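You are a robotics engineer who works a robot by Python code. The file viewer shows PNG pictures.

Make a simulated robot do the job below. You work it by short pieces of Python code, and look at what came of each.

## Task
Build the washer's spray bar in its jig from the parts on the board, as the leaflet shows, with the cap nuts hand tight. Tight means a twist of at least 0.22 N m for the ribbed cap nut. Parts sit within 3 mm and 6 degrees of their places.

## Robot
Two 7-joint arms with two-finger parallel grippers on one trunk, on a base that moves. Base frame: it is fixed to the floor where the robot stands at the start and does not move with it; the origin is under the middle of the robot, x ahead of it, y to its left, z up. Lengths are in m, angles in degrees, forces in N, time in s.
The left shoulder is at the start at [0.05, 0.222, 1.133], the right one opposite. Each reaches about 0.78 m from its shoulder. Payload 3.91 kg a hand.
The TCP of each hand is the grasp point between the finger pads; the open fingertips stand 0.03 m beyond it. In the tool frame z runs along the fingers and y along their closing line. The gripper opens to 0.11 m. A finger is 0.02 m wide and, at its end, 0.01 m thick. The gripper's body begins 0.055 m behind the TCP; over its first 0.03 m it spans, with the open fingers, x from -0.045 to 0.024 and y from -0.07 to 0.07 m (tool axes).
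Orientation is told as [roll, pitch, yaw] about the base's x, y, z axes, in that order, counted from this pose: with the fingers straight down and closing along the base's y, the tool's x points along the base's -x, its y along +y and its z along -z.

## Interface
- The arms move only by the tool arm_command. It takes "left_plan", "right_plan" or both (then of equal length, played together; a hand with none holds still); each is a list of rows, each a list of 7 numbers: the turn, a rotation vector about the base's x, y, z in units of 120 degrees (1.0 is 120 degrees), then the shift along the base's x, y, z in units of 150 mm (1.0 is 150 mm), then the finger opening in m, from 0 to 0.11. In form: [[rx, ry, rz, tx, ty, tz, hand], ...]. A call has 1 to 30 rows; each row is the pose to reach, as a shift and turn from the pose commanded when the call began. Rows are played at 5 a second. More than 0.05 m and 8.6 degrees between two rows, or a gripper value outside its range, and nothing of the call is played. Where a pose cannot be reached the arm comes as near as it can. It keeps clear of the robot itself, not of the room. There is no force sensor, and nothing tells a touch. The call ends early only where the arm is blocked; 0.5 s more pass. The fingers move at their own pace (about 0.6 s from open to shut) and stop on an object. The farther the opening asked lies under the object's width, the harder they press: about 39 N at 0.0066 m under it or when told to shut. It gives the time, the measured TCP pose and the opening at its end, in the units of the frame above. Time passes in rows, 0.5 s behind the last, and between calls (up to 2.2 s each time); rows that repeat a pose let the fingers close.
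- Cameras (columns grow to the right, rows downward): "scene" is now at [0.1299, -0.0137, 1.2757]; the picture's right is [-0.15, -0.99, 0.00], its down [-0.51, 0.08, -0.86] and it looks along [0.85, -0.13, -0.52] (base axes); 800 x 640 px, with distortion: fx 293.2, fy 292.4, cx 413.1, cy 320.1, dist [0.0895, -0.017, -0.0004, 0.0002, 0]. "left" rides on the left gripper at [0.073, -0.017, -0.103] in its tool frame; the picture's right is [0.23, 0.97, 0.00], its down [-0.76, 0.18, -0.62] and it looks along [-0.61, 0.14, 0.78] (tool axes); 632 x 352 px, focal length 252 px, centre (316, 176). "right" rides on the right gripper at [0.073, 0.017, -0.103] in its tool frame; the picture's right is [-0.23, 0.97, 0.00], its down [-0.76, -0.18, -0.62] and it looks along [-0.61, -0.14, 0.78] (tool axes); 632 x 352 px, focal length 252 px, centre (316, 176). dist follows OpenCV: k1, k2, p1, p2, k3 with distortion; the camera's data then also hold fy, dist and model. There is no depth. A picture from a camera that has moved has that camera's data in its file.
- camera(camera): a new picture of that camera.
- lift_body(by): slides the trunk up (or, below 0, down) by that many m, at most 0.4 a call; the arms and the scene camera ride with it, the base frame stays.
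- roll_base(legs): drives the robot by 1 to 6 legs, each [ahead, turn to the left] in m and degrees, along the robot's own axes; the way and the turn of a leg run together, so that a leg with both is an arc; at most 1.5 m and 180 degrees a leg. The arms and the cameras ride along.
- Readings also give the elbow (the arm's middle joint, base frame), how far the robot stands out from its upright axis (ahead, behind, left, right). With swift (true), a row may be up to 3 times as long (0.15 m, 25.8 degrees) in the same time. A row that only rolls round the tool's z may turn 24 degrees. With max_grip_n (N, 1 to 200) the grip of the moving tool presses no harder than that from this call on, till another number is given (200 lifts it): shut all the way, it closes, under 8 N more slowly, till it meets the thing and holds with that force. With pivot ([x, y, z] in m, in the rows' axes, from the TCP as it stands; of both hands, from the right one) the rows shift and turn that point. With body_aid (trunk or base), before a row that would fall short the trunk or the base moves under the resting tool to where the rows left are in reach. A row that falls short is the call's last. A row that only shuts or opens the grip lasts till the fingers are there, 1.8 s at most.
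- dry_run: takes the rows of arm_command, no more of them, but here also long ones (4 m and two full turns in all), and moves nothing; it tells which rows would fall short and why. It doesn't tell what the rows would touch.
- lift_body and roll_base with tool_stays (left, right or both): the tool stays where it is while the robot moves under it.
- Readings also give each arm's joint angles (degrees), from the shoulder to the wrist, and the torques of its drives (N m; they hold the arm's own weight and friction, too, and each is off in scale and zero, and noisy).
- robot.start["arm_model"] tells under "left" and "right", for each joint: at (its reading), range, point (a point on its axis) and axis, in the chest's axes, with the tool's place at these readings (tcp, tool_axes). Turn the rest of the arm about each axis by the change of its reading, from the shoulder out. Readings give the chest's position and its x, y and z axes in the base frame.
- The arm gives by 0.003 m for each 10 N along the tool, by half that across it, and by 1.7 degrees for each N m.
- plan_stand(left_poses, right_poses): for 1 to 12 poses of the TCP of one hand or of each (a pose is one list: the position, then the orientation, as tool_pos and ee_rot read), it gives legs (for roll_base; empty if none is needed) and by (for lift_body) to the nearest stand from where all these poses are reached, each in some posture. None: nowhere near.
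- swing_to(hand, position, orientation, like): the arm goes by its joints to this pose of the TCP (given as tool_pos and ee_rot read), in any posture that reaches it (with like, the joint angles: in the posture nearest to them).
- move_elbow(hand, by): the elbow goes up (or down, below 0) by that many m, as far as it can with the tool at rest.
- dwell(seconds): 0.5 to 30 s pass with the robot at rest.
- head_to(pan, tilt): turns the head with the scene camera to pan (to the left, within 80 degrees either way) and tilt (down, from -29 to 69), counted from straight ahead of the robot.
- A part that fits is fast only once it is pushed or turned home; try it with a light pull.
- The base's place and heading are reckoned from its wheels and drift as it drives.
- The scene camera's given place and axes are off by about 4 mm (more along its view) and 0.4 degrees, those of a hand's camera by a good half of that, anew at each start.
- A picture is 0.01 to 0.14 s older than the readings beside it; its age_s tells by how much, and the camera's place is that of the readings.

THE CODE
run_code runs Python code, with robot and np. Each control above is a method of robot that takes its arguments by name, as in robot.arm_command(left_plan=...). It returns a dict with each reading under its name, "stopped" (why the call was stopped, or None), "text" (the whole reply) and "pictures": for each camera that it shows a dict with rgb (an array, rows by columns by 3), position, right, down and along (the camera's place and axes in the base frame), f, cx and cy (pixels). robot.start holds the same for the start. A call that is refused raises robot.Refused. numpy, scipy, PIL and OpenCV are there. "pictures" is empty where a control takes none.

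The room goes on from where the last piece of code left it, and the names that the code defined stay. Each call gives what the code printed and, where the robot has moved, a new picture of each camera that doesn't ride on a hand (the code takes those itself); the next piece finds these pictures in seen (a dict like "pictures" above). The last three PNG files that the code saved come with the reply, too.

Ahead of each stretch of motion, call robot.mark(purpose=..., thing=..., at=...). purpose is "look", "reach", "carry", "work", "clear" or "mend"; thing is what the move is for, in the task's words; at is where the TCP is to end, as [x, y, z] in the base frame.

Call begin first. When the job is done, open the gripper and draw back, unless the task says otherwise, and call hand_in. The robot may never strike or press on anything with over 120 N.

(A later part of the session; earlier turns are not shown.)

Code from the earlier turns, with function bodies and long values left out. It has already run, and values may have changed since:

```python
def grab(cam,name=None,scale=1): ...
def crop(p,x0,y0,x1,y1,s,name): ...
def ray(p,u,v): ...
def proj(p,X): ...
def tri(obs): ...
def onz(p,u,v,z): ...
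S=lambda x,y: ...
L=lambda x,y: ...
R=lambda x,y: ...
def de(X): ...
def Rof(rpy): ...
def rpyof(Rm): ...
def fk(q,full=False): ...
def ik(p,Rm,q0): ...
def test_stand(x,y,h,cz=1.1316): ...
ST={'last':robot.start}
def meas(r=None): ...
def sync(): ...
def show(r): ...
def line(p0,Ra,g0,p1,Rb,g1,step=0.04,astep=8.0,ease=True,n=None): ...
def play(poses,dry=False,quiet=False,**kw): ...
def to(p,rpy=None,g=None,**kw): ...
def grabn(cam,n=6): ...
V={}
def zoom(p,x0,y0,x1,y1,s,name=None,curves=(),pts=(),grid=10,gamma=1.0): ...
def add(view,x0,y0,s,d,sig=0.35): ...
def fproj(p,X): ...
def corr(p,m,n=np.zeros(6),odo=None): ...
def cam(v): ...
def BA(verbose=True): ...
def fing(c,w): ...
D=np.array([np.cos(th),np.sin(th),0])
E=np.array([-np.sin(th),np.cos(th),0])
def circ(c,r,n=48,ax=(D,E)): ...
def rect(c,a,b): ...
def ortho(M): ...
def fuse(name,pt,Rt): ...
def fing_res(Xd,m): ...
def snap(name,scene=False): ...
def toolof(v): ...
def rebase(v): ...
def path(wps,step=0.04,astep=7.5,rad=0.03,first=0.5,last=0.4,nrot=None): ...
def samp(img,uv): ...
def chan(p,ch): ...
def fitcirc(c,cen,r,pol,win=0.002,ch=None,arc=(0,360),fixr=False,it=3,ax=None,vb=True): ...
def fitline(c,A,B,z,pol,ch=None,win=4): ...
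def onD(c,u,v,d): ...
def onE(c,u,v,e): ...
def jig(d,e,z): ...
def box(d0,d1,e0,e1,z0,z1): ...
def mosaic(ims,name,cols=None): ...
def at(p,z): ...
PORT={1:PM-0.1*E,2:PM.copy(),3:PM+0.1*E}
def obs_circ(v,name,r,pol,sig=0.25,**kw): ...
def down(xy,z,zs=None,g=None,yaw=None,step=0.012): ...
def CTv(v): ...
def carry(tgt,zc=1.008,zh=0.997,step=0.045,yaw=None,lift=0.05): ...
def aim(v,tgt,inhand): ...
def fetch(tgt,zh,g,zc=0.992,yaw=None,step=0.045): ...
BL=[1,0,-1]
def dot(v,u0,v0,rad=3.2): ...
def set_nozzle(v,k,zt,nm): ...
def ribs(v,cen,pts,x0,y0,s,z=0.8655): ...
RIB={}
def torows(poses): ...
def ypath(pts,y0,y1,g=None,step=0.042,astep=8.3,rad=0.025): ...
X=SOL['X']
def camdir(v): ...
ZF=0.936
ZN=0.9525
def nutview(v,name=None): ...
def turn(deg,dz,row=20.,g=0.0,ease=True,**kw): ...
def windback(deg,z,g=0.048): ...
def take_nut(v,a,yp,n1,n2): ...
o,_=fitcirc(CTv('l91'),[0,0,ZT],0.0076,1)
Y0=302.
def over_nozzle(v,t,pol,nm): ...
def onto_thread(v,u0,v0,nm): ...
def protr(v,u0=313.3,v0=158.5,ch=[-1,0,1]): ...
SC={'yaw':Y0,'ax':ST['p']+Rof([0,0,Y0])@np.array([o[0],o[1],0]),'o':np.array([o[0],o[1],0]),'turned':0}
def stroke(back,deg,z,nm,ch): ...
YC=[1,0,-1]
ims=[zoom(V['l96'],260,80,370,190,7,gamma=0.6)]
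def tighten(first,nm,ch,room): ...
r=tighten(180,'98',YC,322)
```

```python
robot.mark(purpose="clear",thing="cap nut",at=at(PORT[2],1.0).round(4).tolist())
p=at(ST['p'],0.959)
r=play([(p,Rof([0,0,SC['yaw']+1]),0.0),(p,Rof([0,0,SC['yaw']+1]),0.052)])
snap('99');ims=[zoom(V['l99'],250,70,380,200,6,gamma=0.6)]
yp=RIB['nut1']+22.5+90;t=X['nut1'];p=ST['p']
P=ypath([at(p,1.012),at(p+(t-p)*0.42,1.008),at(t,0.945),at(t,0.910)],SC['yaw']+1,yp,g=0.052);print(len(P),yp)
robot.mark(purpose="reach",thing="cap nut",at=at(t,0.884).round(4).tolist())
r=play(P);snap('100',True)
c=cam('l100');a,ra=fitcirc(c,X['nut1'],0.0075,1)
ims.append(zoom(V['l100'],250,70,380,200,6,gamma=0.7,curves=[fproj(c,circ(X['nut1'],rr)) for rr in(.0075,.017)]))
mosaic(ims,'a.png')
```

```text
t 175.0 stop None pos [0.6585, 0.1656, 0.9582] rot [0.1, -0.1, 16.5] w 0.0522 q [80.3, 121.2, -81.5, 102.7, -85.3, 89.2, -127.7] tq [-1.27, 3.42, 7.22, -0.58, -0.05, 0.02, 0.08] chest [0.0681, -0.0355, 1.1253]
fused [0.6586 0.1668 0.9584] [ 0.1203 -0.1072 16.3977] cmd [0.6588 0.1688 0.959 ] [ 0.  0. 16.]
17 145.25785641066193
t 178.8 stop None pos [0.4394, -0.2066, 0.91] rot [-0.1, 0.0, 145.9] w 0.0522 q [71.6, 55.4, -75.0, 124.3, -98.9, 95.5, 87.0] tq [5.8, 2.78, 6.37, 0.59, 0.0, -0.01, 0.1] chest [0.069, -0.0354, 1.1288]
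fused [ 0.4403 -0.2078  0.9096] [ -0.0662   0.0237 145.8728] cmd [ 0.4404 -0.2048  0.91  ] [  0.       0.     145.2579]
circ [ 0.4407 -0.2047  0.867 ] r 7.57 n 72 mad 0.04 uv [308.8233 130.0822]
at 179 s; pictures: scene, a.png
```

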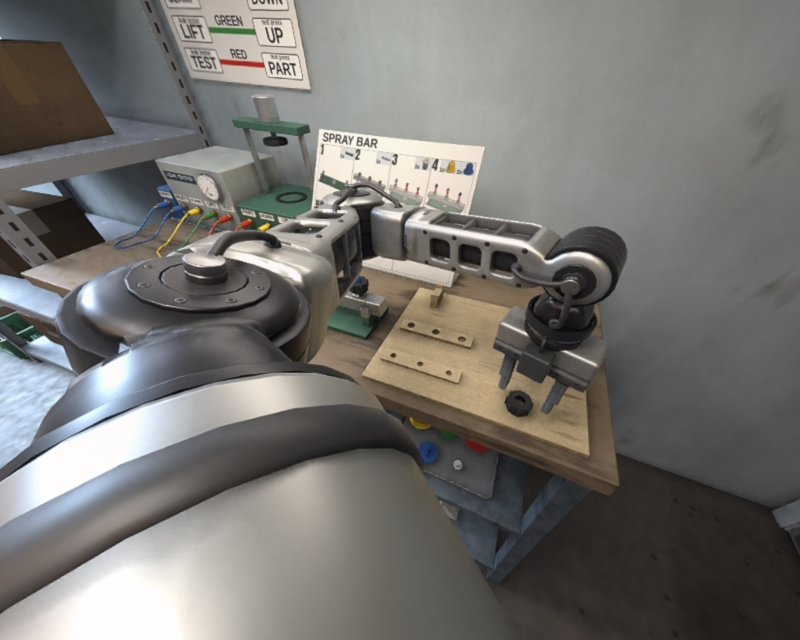

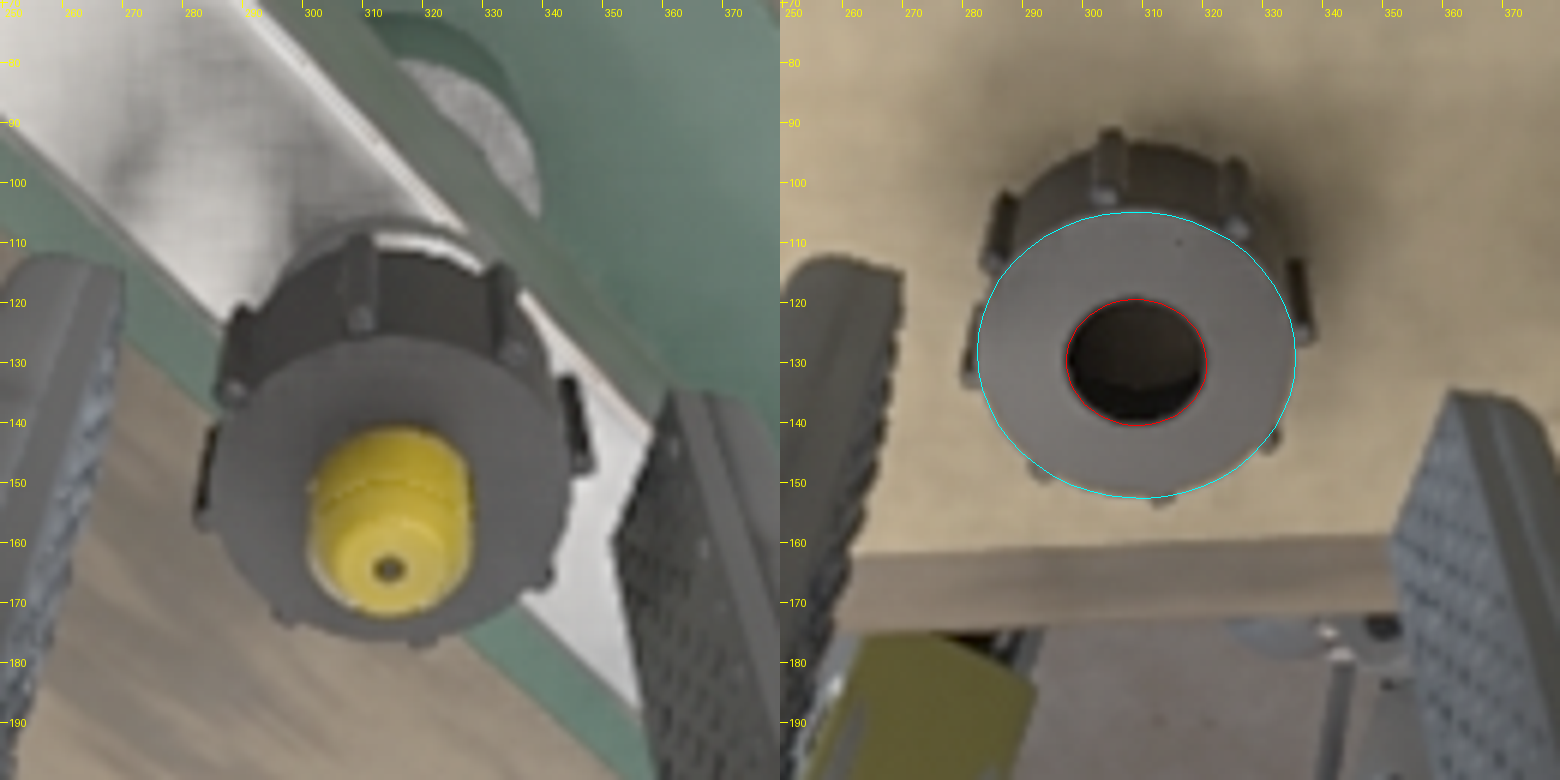

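```python
rebase('l100');tt=ST['p']+(a-ST['p'])*0.8
r=play(down(tt,0.884,yaw=yp));snap('101')
pt,Rt=toolof('l101');ZT=(pt[2]+0.884)/2-0.867;o,_=fitcirc(CTv('l101'),[0,0,ZT],0.0076,1);print('in tool',o)
assert np.linalg.norm(o[:2])<0.0025
p=ST['p'];P=[]
if np.linalg.norm(o[:2])>0.0008:
    p=p+ST['R']@np.array([o[0],o[1],0])*0.8;P.append((p,ST['R'],ST['g']))
r=play(P+[(p,ST['R'],0.0)],max_grip_n=28);snap('102')
o,_=fitcirc(CTv('l102'),[0,0,ZT],0.0076,1)
assert 0.033<r['left_grip_width']<0.038
p=ST['p'];t=PORT[3]-0.0007*E;Y0=322.
P=ypath([at(p,0.94),at(p+(t-p)*0.45,1.024),at(t,1.026),at(t,1.010)],yp,Y0);print(len(P))
rr=robot.dry_run(left_plan=torows(P));print(rr['text'])
if 'every row' in rr['text']:
    robot.mark(purpose="carry",thing="cap nut",at=at(t,0.965).round(4).tolist())
    r=play(P);snap('103',True)
    c=cam('l103')
    mosaic([zoom(V['l102'],250,70,380,200,6,gamma=0.7),zoom(V['l103'],250,70,380,200,6,gamma=0.7,curves=[fproj(c,circ(at(t,z),rr)) for z,rr in((ZF,.0107),(.9135,.0146))])],'a.png')
```

```text
t 180.1 stop None pos [0.44, -0.2041, 0.8843] rot [-0.1, 0.0, 145.1] w 0.0522 q [68.4, 55.9, -76.9, 124.1, -102.7, 92.6, 85.7] tq [5.6, 3.03, 6.44, 0.8, -0.03, -0.01, 0.07] chest [0.0689, -0.0355, 1.1288]
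fused [ 0.4404 -0.2045  0.8841] [ -0.0483   0.086  145.0846] cmd [ 0.4406 -0.2053  0.884 ] [  0.       0.     145.2579]
circ [0.0004 0.0001 0.0171] r 7.62 n 72 mad 0.04 uv [313.5157 149.9318]
in tool [0.0004 0.0001 0.0171]
t 180.8 stop None pos [0.4402, -0.2039, 0.8842] rot [-0.2, 0.0, 145.1] w 0.0363 q [68.4, 56.0, -76.9, 124.2, -102.7, 92.6, 85.7] tq [5.23, 2.1, 6.16, 0.62, -0.06, 0.11, 0.1] chest [0.069, -0.0355, 1.1288]
fused [ 0.4406 -0.2043  0.884 ] [ -0.1025   0.0862 145.0835] cmd [ 0.4406 -0.2053  0.884 ] [  0.       0.     145.2579]
circ [0.0002 0.0001 0.0171] r 7.62 n 72 mad 0.04 uv [313.437  150.1488]
23
every row is in reach
t 185.8 stop None pos [0.6883, 0.2644, 1.009] rot [0.1, 0.3, -38.1] w 0.0362 q [73.8, 122.9, -72.6, 82.2, -82.0, 94.9, 156.9] tq [-2.03, 5.14, 7.35, -0.73, 0.02, 0.08, 0.11] chest [0.0692, -0.0351, 1.1256]
fused [0.6887 0.2649 1.0091] [  0.1323   0.222  -38.0996] cmd [0.6897 0.2634 1.01  ] [  0.   0. -38.]
at 186 s; pictures: scene, a.png
```

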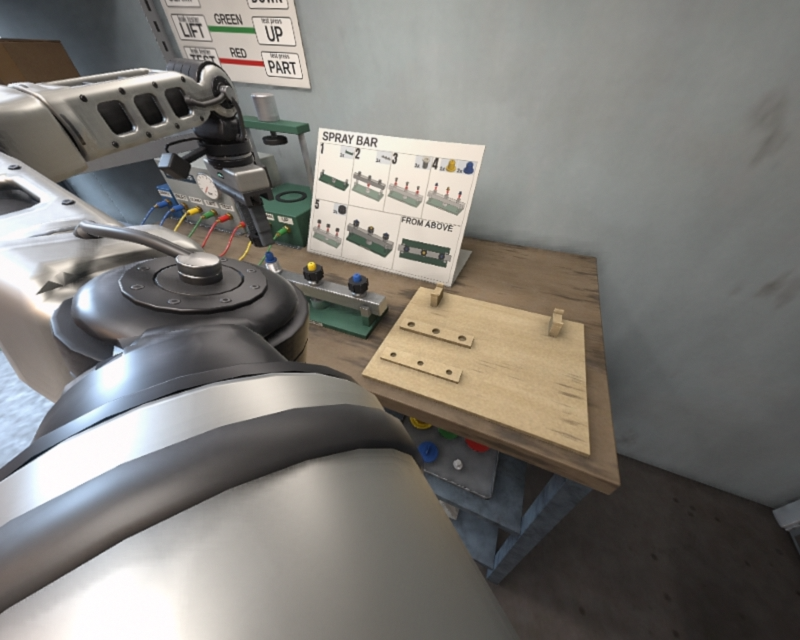

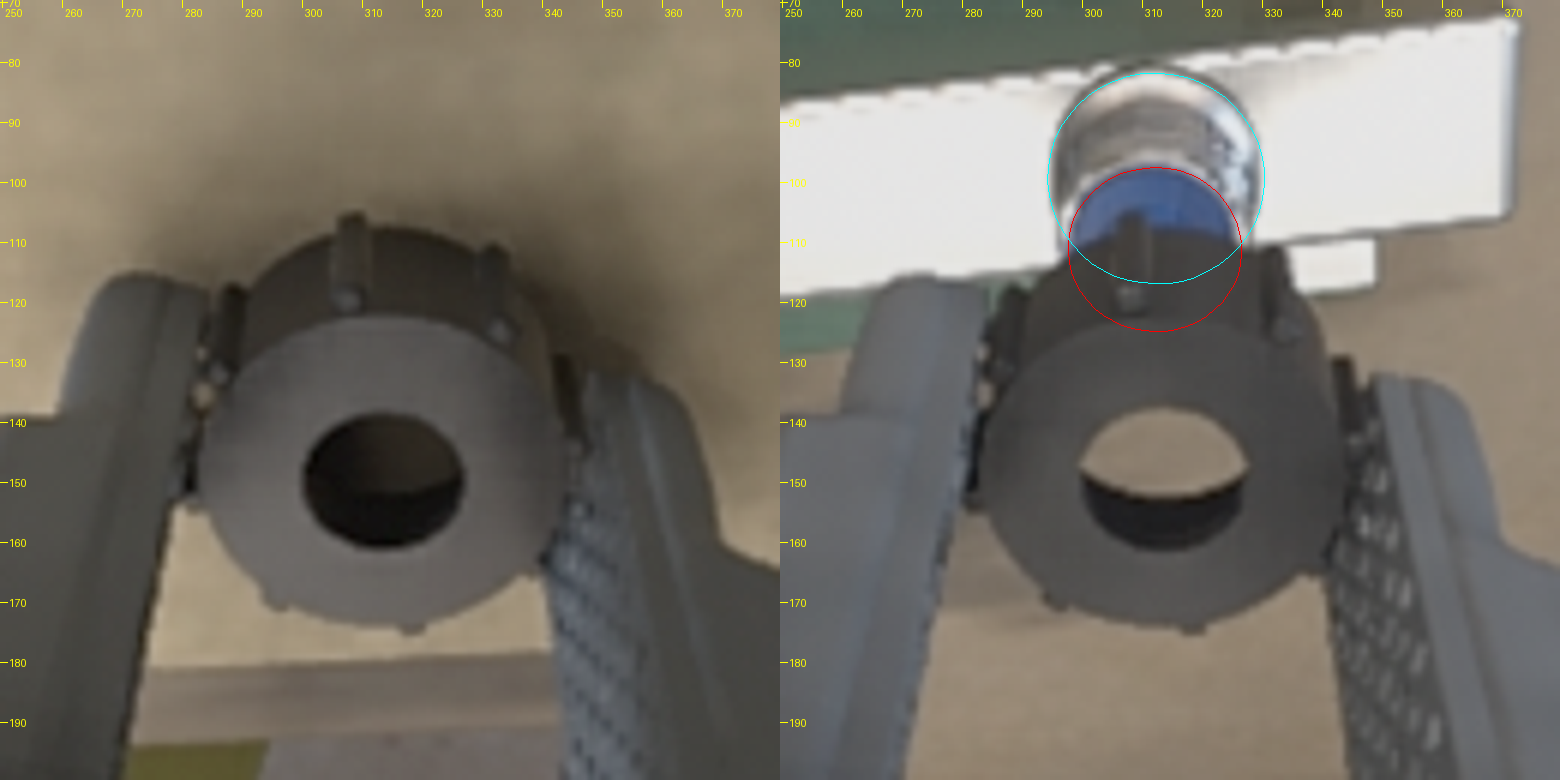

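```python
v='l103';c=cam(v);a0=camdir(v)
nf,_=fitcirc(c,at(t,ZF),0.0107,1,arc=(a0-70,a0+70),ch=BL,win=.002,fixr=True)
cc,_=fitcirc(c,at(nf,0.9135),0.0146,-1,arc=(a0-75,a0+75),win=.0015,fixr=True)
assert np.linalg.norm((nf-cc)[:2])<0.0018
b=(nf+cc)/2
rebase(v);tt=b-Rof([0,0,Y0])@np.array([o[0],o[1],0]);print(tt-ST['p']);tt=ST['p']+(tt-ST['p'])*0.6
r=play(down(tt,0.976,yaw=Y0))
snap('104');ct=CTv('l104');pt,Rt=toolof('l104')
zoom(V['l104'],260,80,370,190,10,'a.png',gamma=0.6,curves=[fproj(ct,circ([o[0],o[1],z],rr,ax=np.eye(3)[:2])) for z,rr in((ZT,.0076),(pt[2]-ZN,.005),(pt[2]-ZN,.0014),(pt[2]-.9135,.0146))])
```

```text
circ [0.6896 0.2631 0.936 ] r 10.70 n 72 mad 0.08 uv [311.7364 111.6358]
circ [0.6896 0.263  0.9135] r 14.60 n 56 mad 0.11 uv [311.8183 100.184 ]
[ 0.0011 -0.0021 -0.0843]
t 187.1 stop None pos [0.6898, 0.2636, 0.977] rot [-0.3, -0.2, -38.2] w 0.0362 q [78.1, 122.6, -80.4, 83.2, -83.3, 90.2, 157.0] tq [-1.26, 2.99, 7.13, -0.92, 0.01, 0.12, 0.09] chest [0.0684, -0.036, 1.1303]
fused [0.6902 0.2634 0.9763] [ -0.2767  -0.2041 -38.2285] cmd [0.6893 0.2637 0.976 ] [  0.   0. -38.]
at 187 s; pictures: scene, a.png
```

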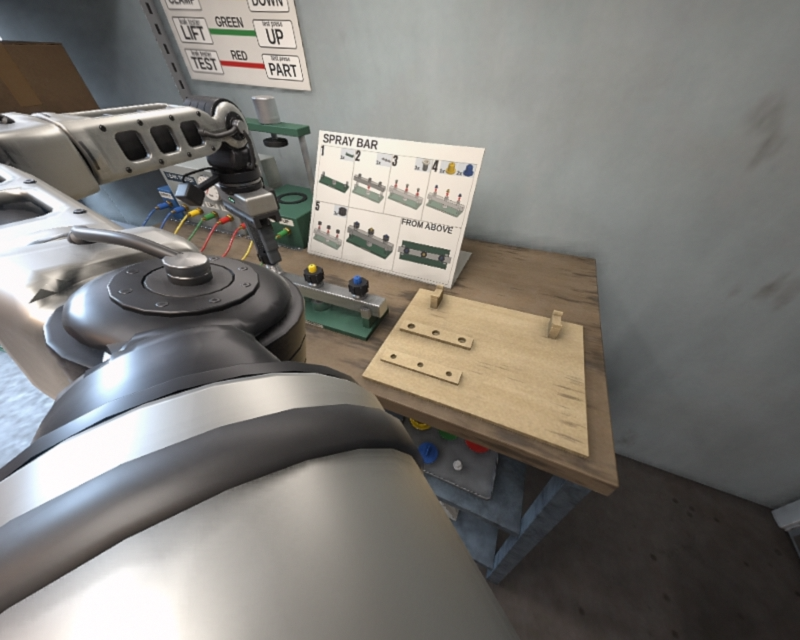

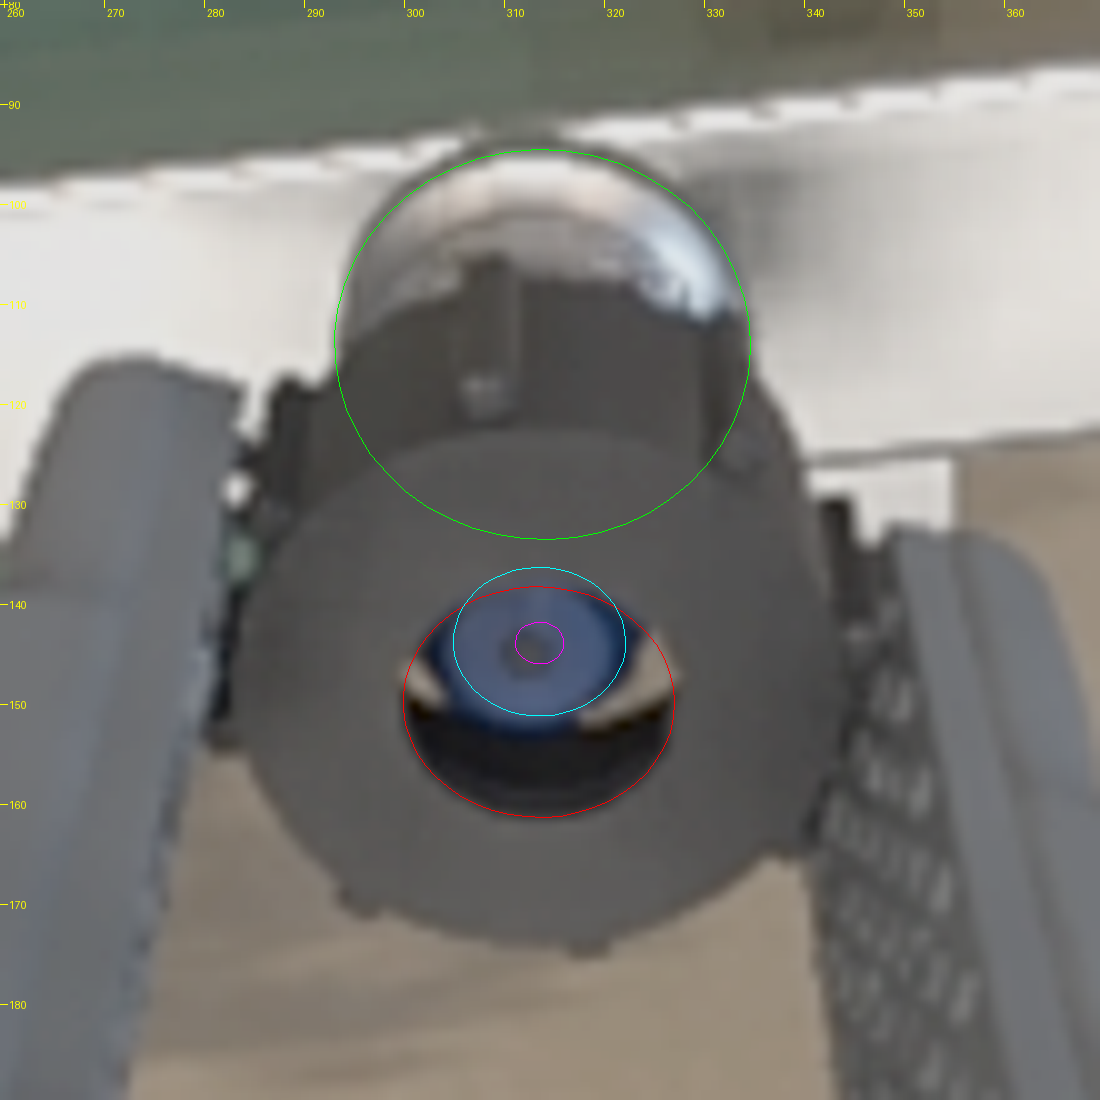

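```python
r=onto_thread('l104',312.2,145.0,'105')
protr('l105',313,156)
zoom(V['l105'],260,80,370,190,8,'a.png',gamma=0.6)
```

```text
circ [-0.0004 -0.0003  0.0628] r 14.60 n 62 mad 0.07 uv [313.1412 115.7782]
312.0314009661836 144.81159420289856 [-0.0006 -0.0006  0.0238] [-0.0004 -0.0003  0.0628] [ 0.0003 -0.0009  0.    ]
t 188.3 stop None pos [0.6908, 0.2635, 0.9645] rot [-0.1, -0.1, -38.2] w 0.0362 q [78.2, 122.4, -82.8, 83.5, -83.3, 87.9, 157.2] tq [-1.98, 2.67, 5.65, -0.53, 0.28, -0.02, 0.03] chest [0.0682, -0.0361, 1.1304]
fused [0.6911 0.2631 0.9637] [ -0.1705  -0.1048 -38.2209] cmd [0.6896 0.2628 0.962 ] [  0.   0. -38.]
dot 312.8 156.0 protrusion 6.15 dy -0.45 nut x 0.34 y 0.19
at 188 s; pictures: scene, a.png
```

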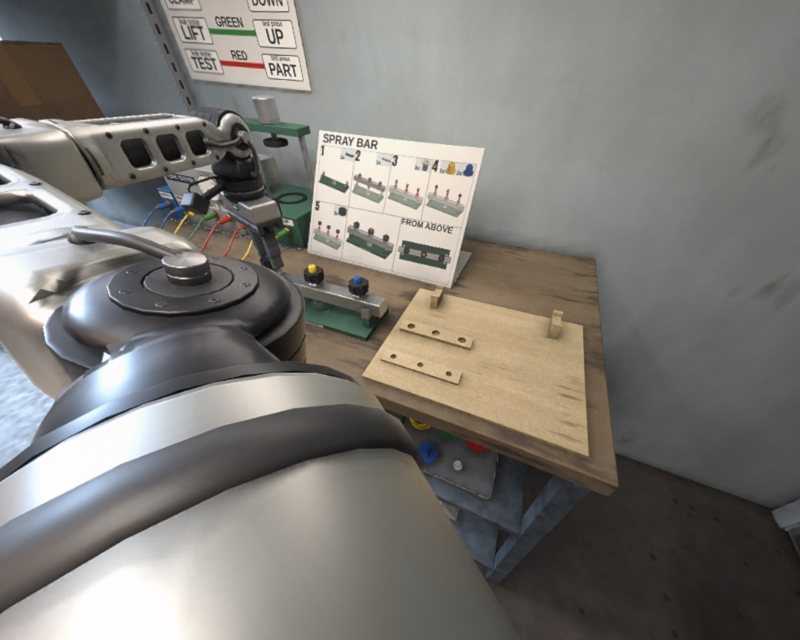

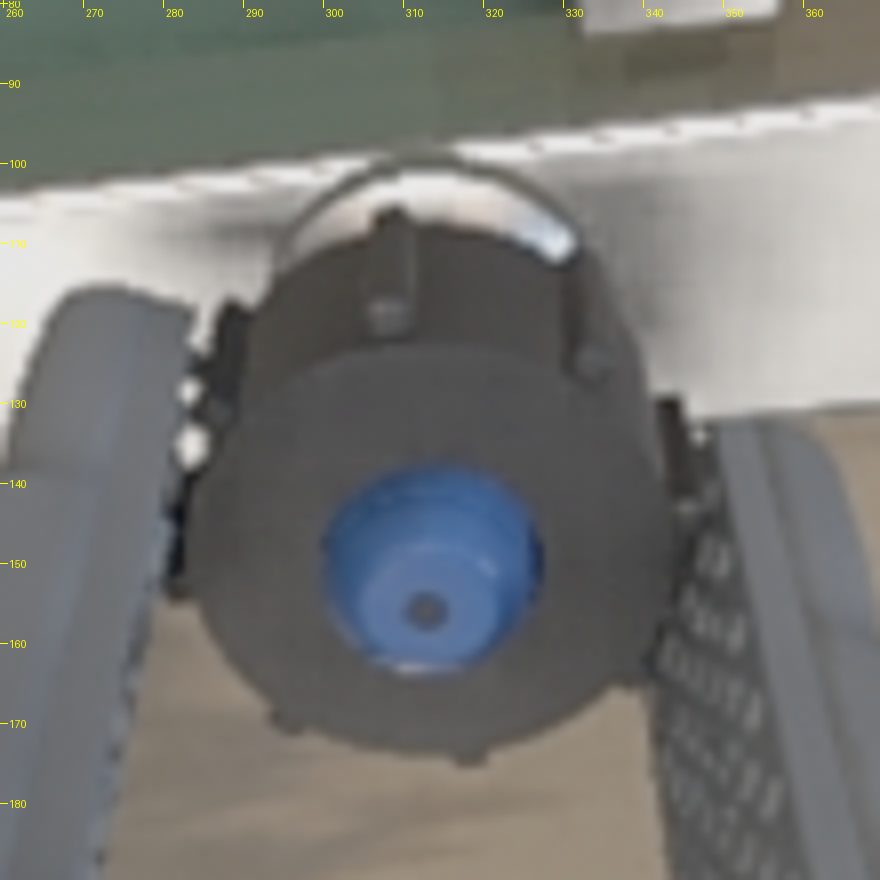

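```python
SC={'yaw':Y0,'ax':ST['p']+Rof([0,0,Y0])@np.array([o[0],o[1],0]),'o':np.array([o[0],o[1],0]),'turned':0}
robot.mark(purpose="work",thing="cap nut",at=at(PORT[3],0.959).round(4).tolist())
r=turn(315,-0.002,row=23)
snap('106',True);protr('l106',313,158)
zoom(V['l106'],260,80,370,190,8,'a.png',gamma=0.6)
```

```text
t 192.1 stop None pos [0.6912, 0.2637, 0.9627] rot [-0.2, -0.4, 6.7] w 0.0362 q [84.0, 122.1, -83.5, 83.6, -87.0, 91.5, -157.6] tq [-1.82, -0.19, 4.89, 0.52, 0.53, 0.32, 0.04] chest [0.0671, -0.035, 1.1252]
turned 315 cmd z 0.96 yaw lag -0.30 tq7 0.04
fused [0.691  0.2635 0.9623] [-0.1365 -0.3291  6.661 ] cmd [0.6897 0.263  0.96  ] [0. 0. 7.]
dot 313.0 157.6 protrusion 7.65 dy -0.34 nut x 0.33 y 0.16
at 192 s; pictures: scene, a.png
```

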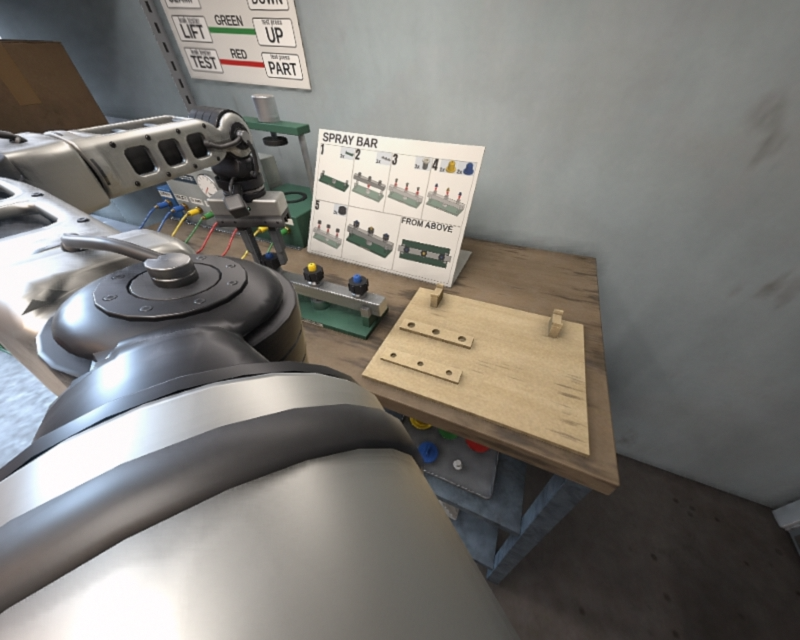

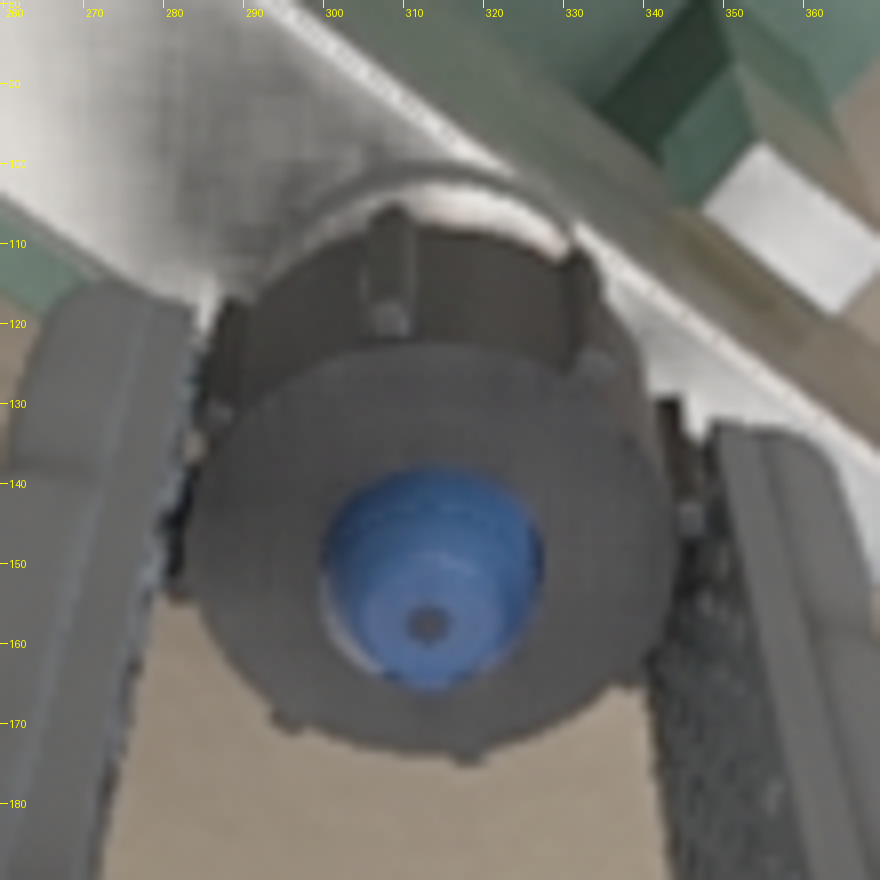

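```python
BC=[-1,0,1]
r,h=stroke(270,270,0.962,'107',BC);ims=[zoom(V['l107'],260,80,370,190,4.7,gamma=0.6)]
ok=lambda r:not r['stopped'] and abs(r['left_joint torques'][6]-0.05)<0.13
if ok(r):
    r,h=stroke(270,270,0.9605,'108',BC);ims.append(zoom(V['l108'],260,80,370,190,4.7,gamma=0.6))
    if ok(r):
        r=windback(315,0.959)
        r=play([(ST['p'],ST['R'],0.0)],max_grip_n=28,quiet=True);print('w',r['left_grip_width'])
        r=tighten(235,'109',BC,322);ims.append(zoom(V['l109'],260,80,370,190,4.7,gamma=0.6))
mosaic(ims,'a.png')
```

```text
t 195.7 stop None pos [0.6903, 0.2632, 0.9609] rot [0.0, -0.3, -82.8] w 0.0483 q [79.1, 122.6, -82.5, 83.7, -83.8, 88.7, 112.6] tq [-1.77, 3.5, 7.26, -0.86, -0.09, 0.2, -0.02] chest [0.0683, -0.0358, 1.1256]
w 0.0362
t 199.4 stop None pos [0.6879, 0.2638, 0.9612] rot [0.1, -0.4, 6.7] w 0.0362 q [84.5, 122.4, -84.5, 84.2, -87.5, 90.9, -157.2] tq [-2.14, 2.08, 7.15, -0.52, 0.04, 0.04, 0.08] chest [0.0682, -0.035, 1.1281]
turned 585 cmd z 0.9601 yaw lag -0.30 tq7 0.08
fused [0.6896 0.2631 0.9614] [ 0.0879 -0.4055  6.7269] cmd [0.6897 0.263  0.9601] [0. 0. 7.]
dot 312.7 160.3 protrusion 8.81 dy -0.34 nut x -0.65 y 0.25
t 203.3 stop None pos [0.6903, 0.2623, 0.961] rot [0.0, -0.1, -83.1] w 0.0483 q [79.8, 122.3, -83.5, 83.6, -84.3, 88.5, 112.5] tq [-2.05, 3.9, 6.87, -0.16, -0.1, -0.15, 0.18] chest [0.0676, -0.0363, 1.1275]
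w 0.0362
t 207.0 stop None pos [0.6893, 0.2643, 0.9598] rot [0.1, -0.2, 6.7] w 0.0362 q [84.6, 122.2, -84.9, 83.9, -87.4, 90.6, -157.4] tq [-2.28, 1.41, 7.59, -0.69, 0.0, 0.0, 0.12] chest [0.0677, -0.0364, 1.1276]
turned 855 cmd z 0.9586 yaw lag -0.30 tq7 0.12
fused [0.6899 0.2641 0.9591] [ 0.133  -0.1697  6.7083] cmd [0.6897 0.263  0.9586] [0. 0. 7.]
dot 313.0 161.6 protrusion 10.20 dy -0.23 nut x -0.45 y 0.26
t 211.0 stop None pos [0.6903, 0.2614, 0.9582] rot [0.2, -0.3, -37.8] w 0.048 q [77.9, 122.7, -83.5, 84.2, -83.1, 86.7, 157.7] tq [-2.05, 3.23, 7.44, -1.18, 0.04, 0.09, 0.09] chest [0.0685, -0.0358, 1.13]
w 0.0363
t 214.7 stop None pos [0.6892, 0.2641, 0.9574] rot [-0.1, -0.2, 87.2] w 0.0363 q [82.2, 122.3, -84.0, 83.9, -86.1, 90.0, -77.1] tq [-1.55, 1.14, 7.57, -0.06, 0.33, -0.18, -0.19] chest [0.0691, -0.0353, 1.1262]
turned 1090 cmd z 0.9577 yaw lag 0.20 tq7 -0.19
t 215.2 stop None pos [0.6894, 0.264, 0.9574] rot [0.1, -0.4, 73.2] w 0.0363 q [82.3, 122.2, -83.4, 83.8, -86.3, 90.6, -90.9] tq [-1.71, 0.73, 7.29, -0.05, 0.38, -0.12, -0.11] chest [0.0683, -0.0359, 1.1234]
turned 1104 cmd z 0.9576 yaw lag 0.20 tq7 -0.11
t 216.0 stop None pos [0.6895, 0.2637, 0.9573] rot [0.2, -0.4, 49.7] w 0.0363 q [81.4, 122.3, -83.2, 83.9, -85.8, 90.0, -114.4] tq [-1.63, 1.06, 7.79, 0.43, 0.4, -0.32, -0.33] chest [0.0682, -0.0359, 1.1235]
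turned 1128 cmd z 0.9575 yaw lag 0.70 tq7 -0.33
[(1090, 0.24), (1104, 0.16), (1128, 0.38)]
fused [0.6899 0.2635 0.9574] [ 0.2245 -0.3949 49.6351] cmd [0.6897 0.2632 0.9575] [ 0.  0. 49.]
dot 313.6 162.3 protrusion 10.58 dy 0.09 nut x -0.57 y 0.33
at 216 s; pictures: scene, a.png
```

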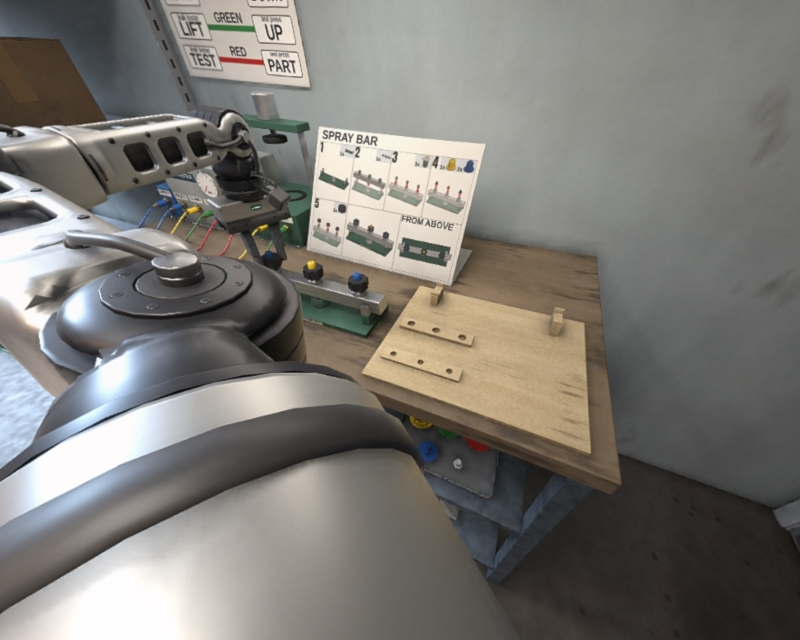

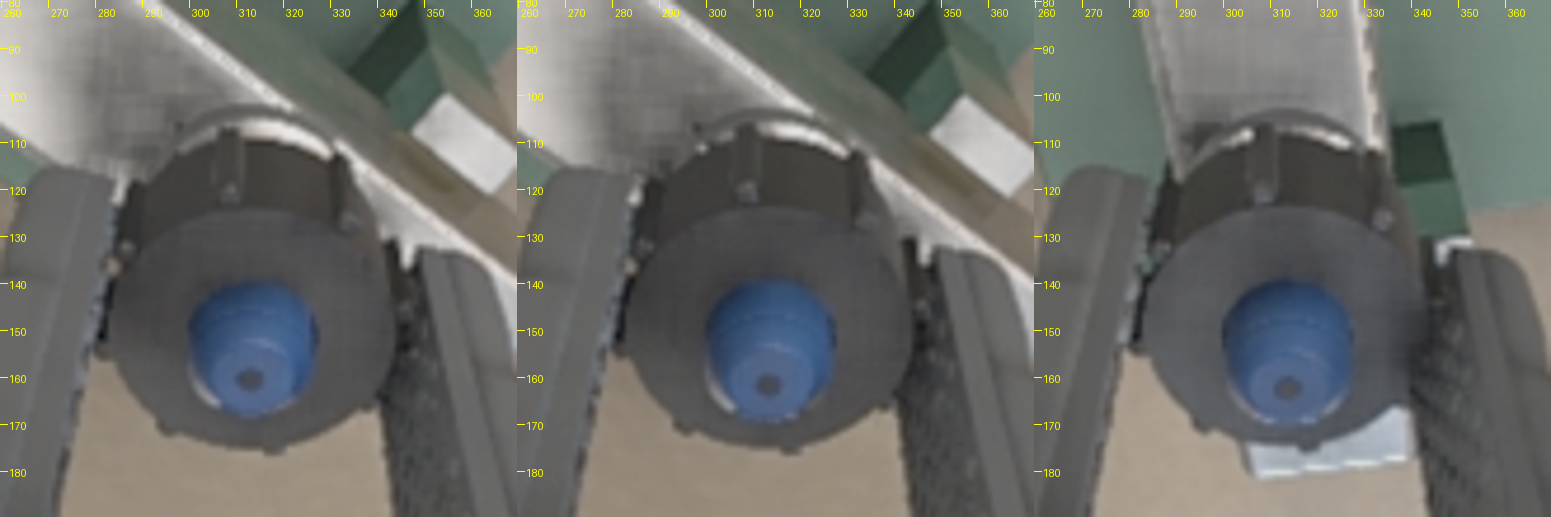

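```python
END=[0.585,0.185,1.09]
robot.mark(purpose="clear",thing="spray bar",at=END)
p=at(ST['p'],0.958)
r=play([(p,Rof([0,0,SC['yaw']+0.8]),0.0),(p,Rof([0,0,SC['yaw']+0.8]),0.055)])
snap('110')
P=ypath([at(p,1.04),END],SC['yaw']+0.8,5,g=0.11,step=0.035)
rr=robot.dry_run(left_plan=torows(P));print(len(P),rr['text'])
if 'every row' in rr['text']:
    r=play(P);snap('111',True)
    zoom(V['l111'],100,0,540,260,3.5,'a.png',gamma=0.8,grid=0)
    zoom(V['s111'],230,120,500,350,5.5,'b.png',gamma=0.85,grid=0)
zoom(V['l110'],250,70,380,200,6,'c.png',gamma=0.6)
```

```text
t 217.3 stop None pos [0.6897, 0.2639, 0.9574] rot [0.0, -0.2, 49.8] w 0.0553 q [81.4, 122.3, -83.3, 83.8, -85.6, 89.9, -114.5] tq [-1.86, 3.6, 7.21, -0.71, 0.03, -0.02, 0.07] chest [0.0683, -0.0362, 1.1235]
fused [0.6901 0.2634 0.9577] [ 0.0134 -0.2014 49.731 ] cmd [0.6897 0.2632 0.958 ] [ 0.   0.  49.8]
8 every row is in reach
t 219.5 stop None pos [0.5852, 0.185, 1.0903] rot [0.2, -0.1, 4.6] w 0.11 q [69.0, 135.3, -54.2, 109.8, -68.9, 103.8, -139.7] tq [-2.5, 3.87, 6.35, -2.26, 0.05, 0.15, 0.17] chest [0.0683, -0.0362, 1.1229]
fused [0.5865 0.185  1.0909] [ 0.2869 -0.1188  4.6573] cmd [0.585 0.185 1.09 ] [0. 0. 5.]
at 220 s; pictures: scene, a.png, b.png, c.png
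```

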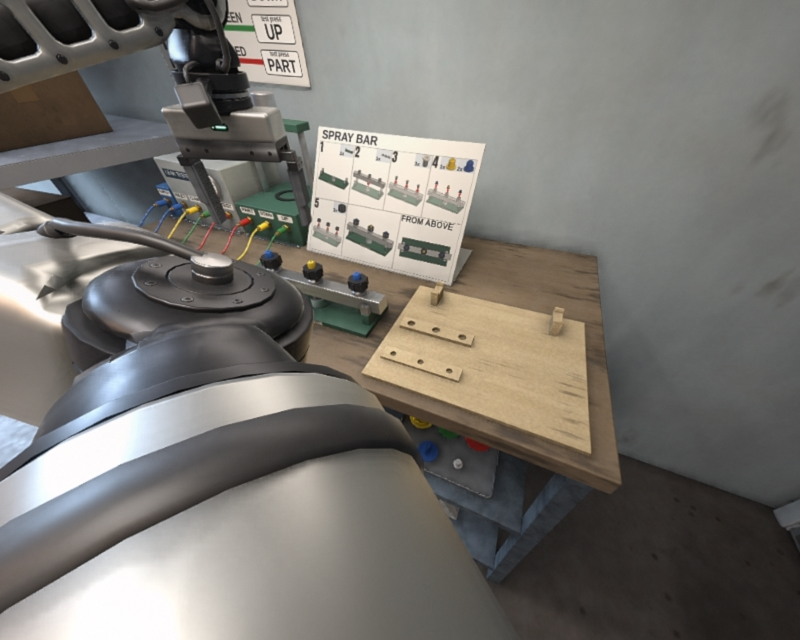

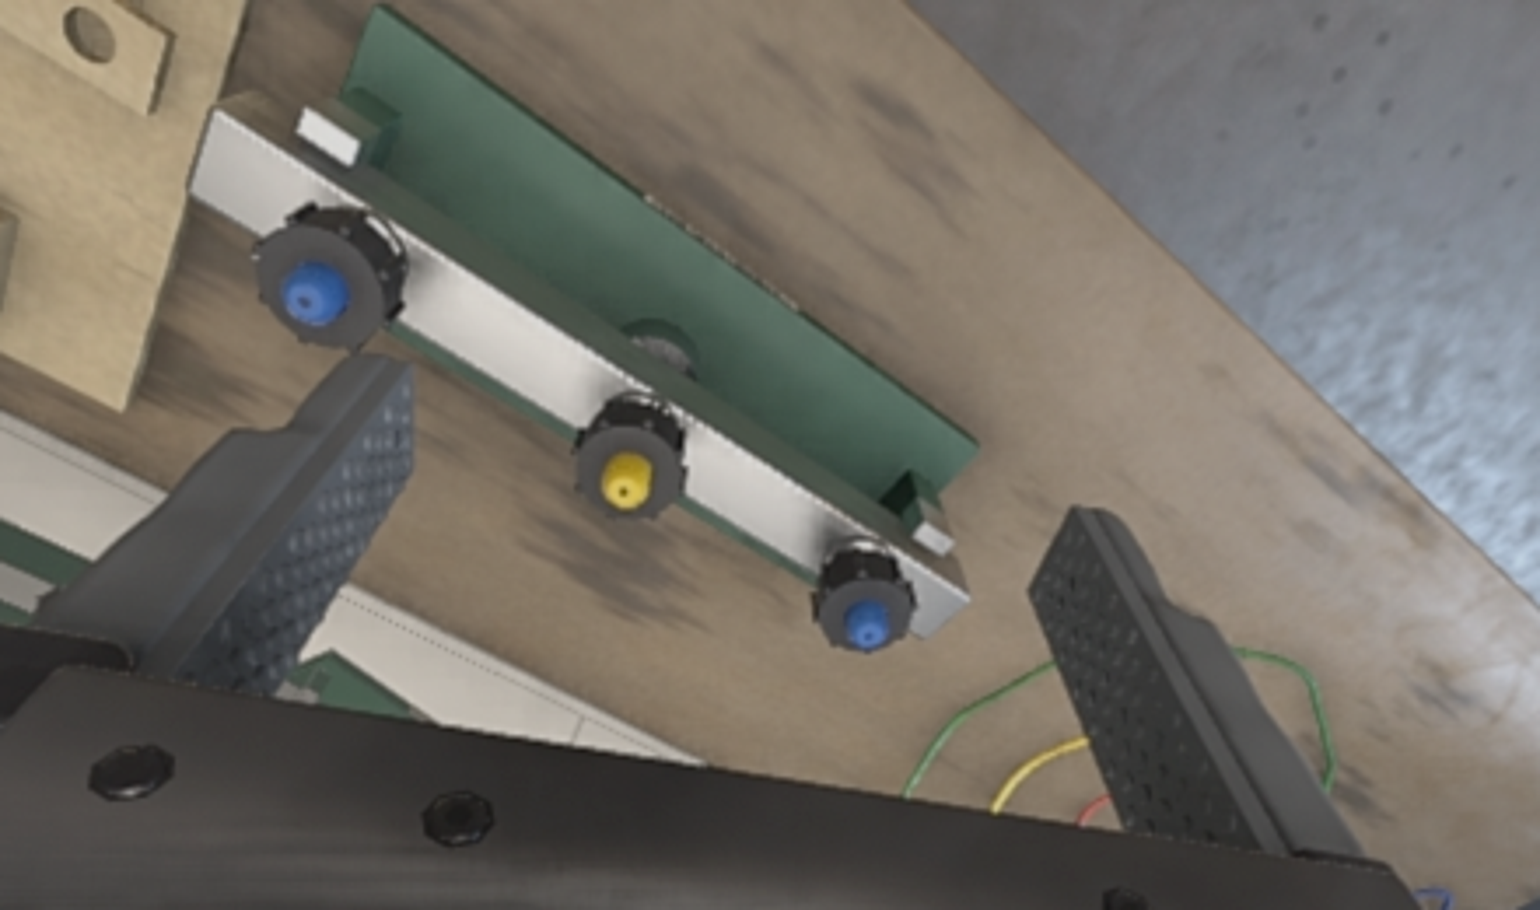

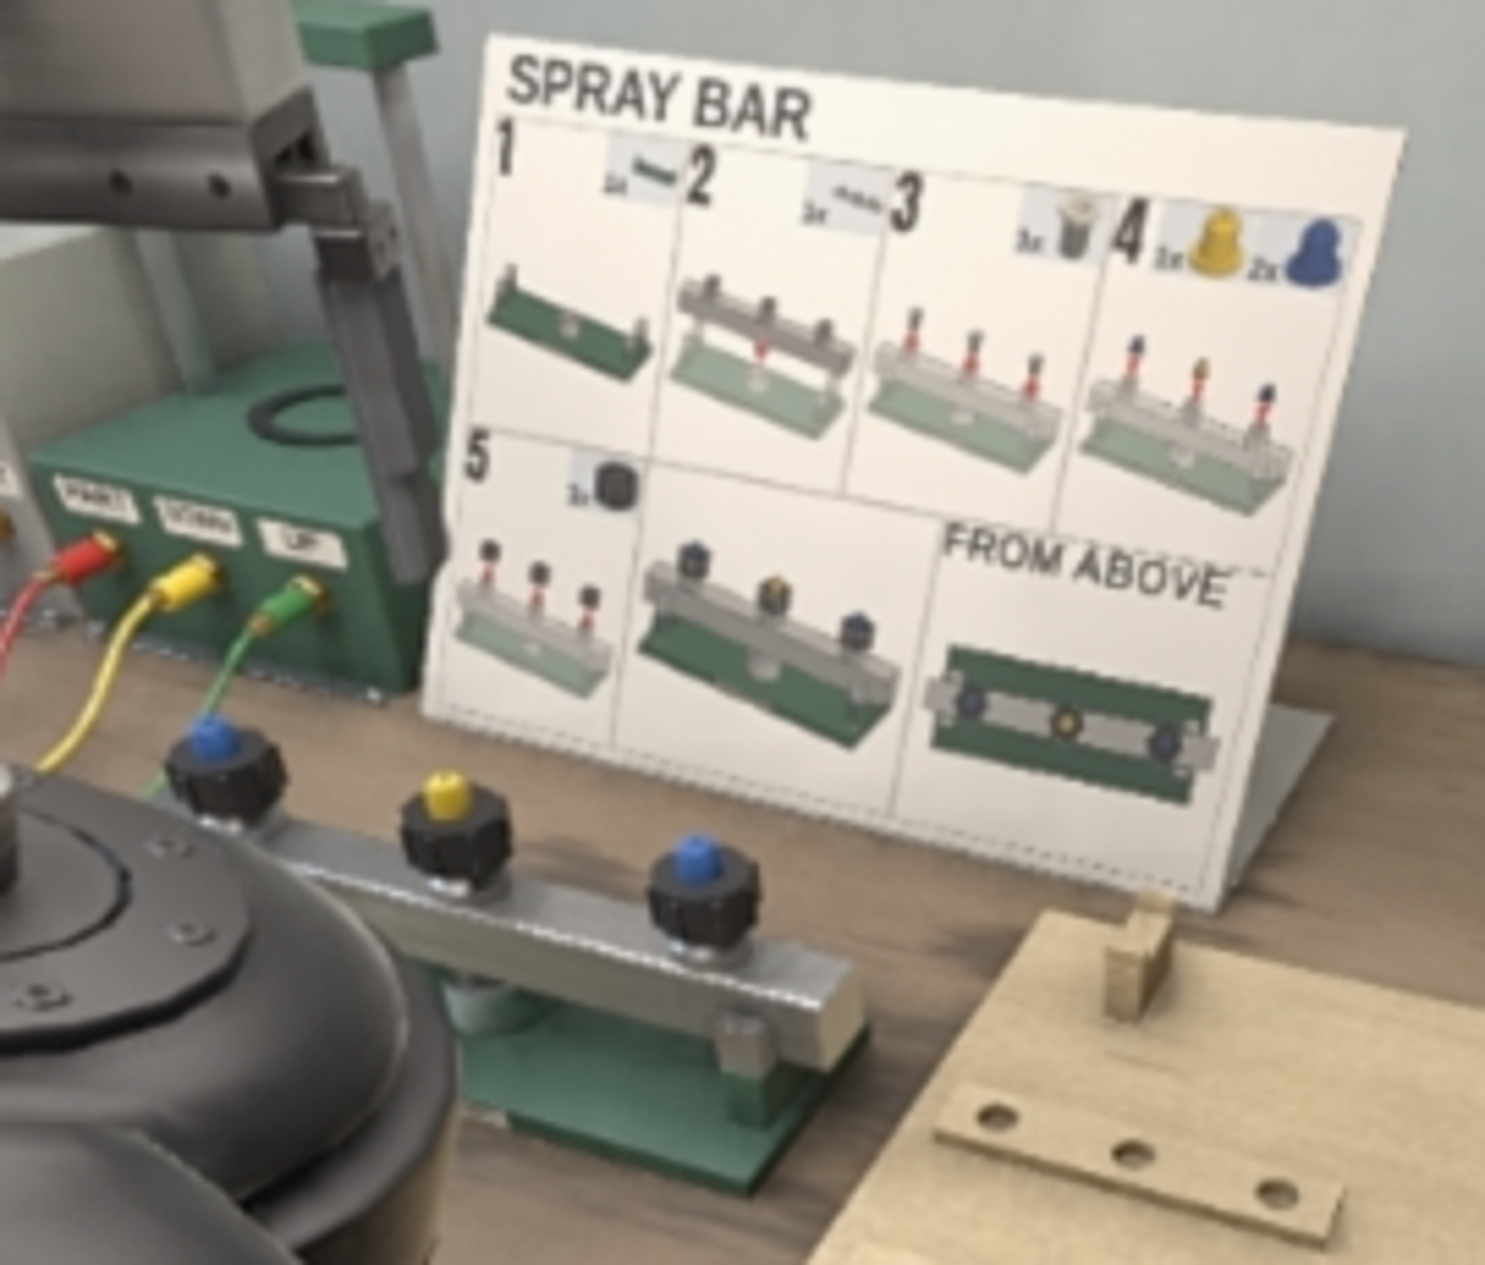

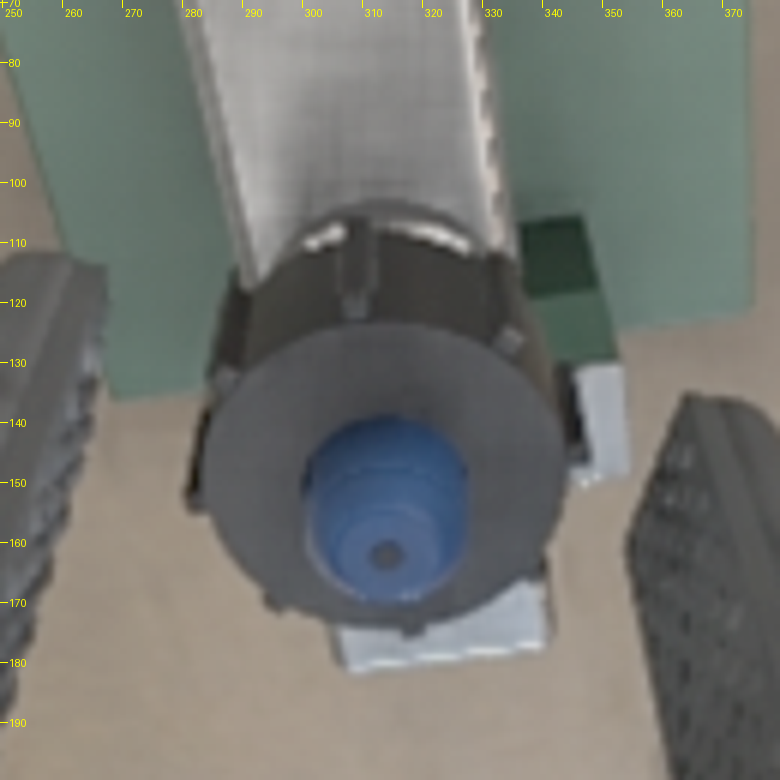

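```python
Lq=lambda x,y:(cam('l111'),100+(x+.5)/3.5-.5,(y+.5)/3.5-.5);Sq=lambda x,y:(cam('s111'),230+(x+.5)/5.5-.5,120+(y+.5)/5.5-.5)
for k,a_,b_ in((1,(304,301),(698,845)),(2,(623,491),(447,780)),(3,(868,633),(211,724))):
    T,e=tri([Lq(*a_),Sq(*b_)]);print(k,T,'along/across jig mm',round((T-X['ring'])@E*1000,1),round((T-X['ring'])@D*1000,1),e)
```

```text
1 [0.628  0.0726 0.9522] along/across jig mm -101.0 0.4 [array([ 0.6, -0.3]), array([ 0.2, -0.2])]
2 [0.6596 0.1673 0.9525] along/across jig mm -1.2 0.9 [array([ 0.1, -0. ]), array([ 0., -0.])]
3 [0.6904 0.2626 0.9516] along/across jig mm 99.0 0.3 [array([-0.,  0.]), array([-0.,  0.])]
at 220 s; pictures: none, as the robot has not moved
```

Request:
hand_in()

```text
Handed in.
```

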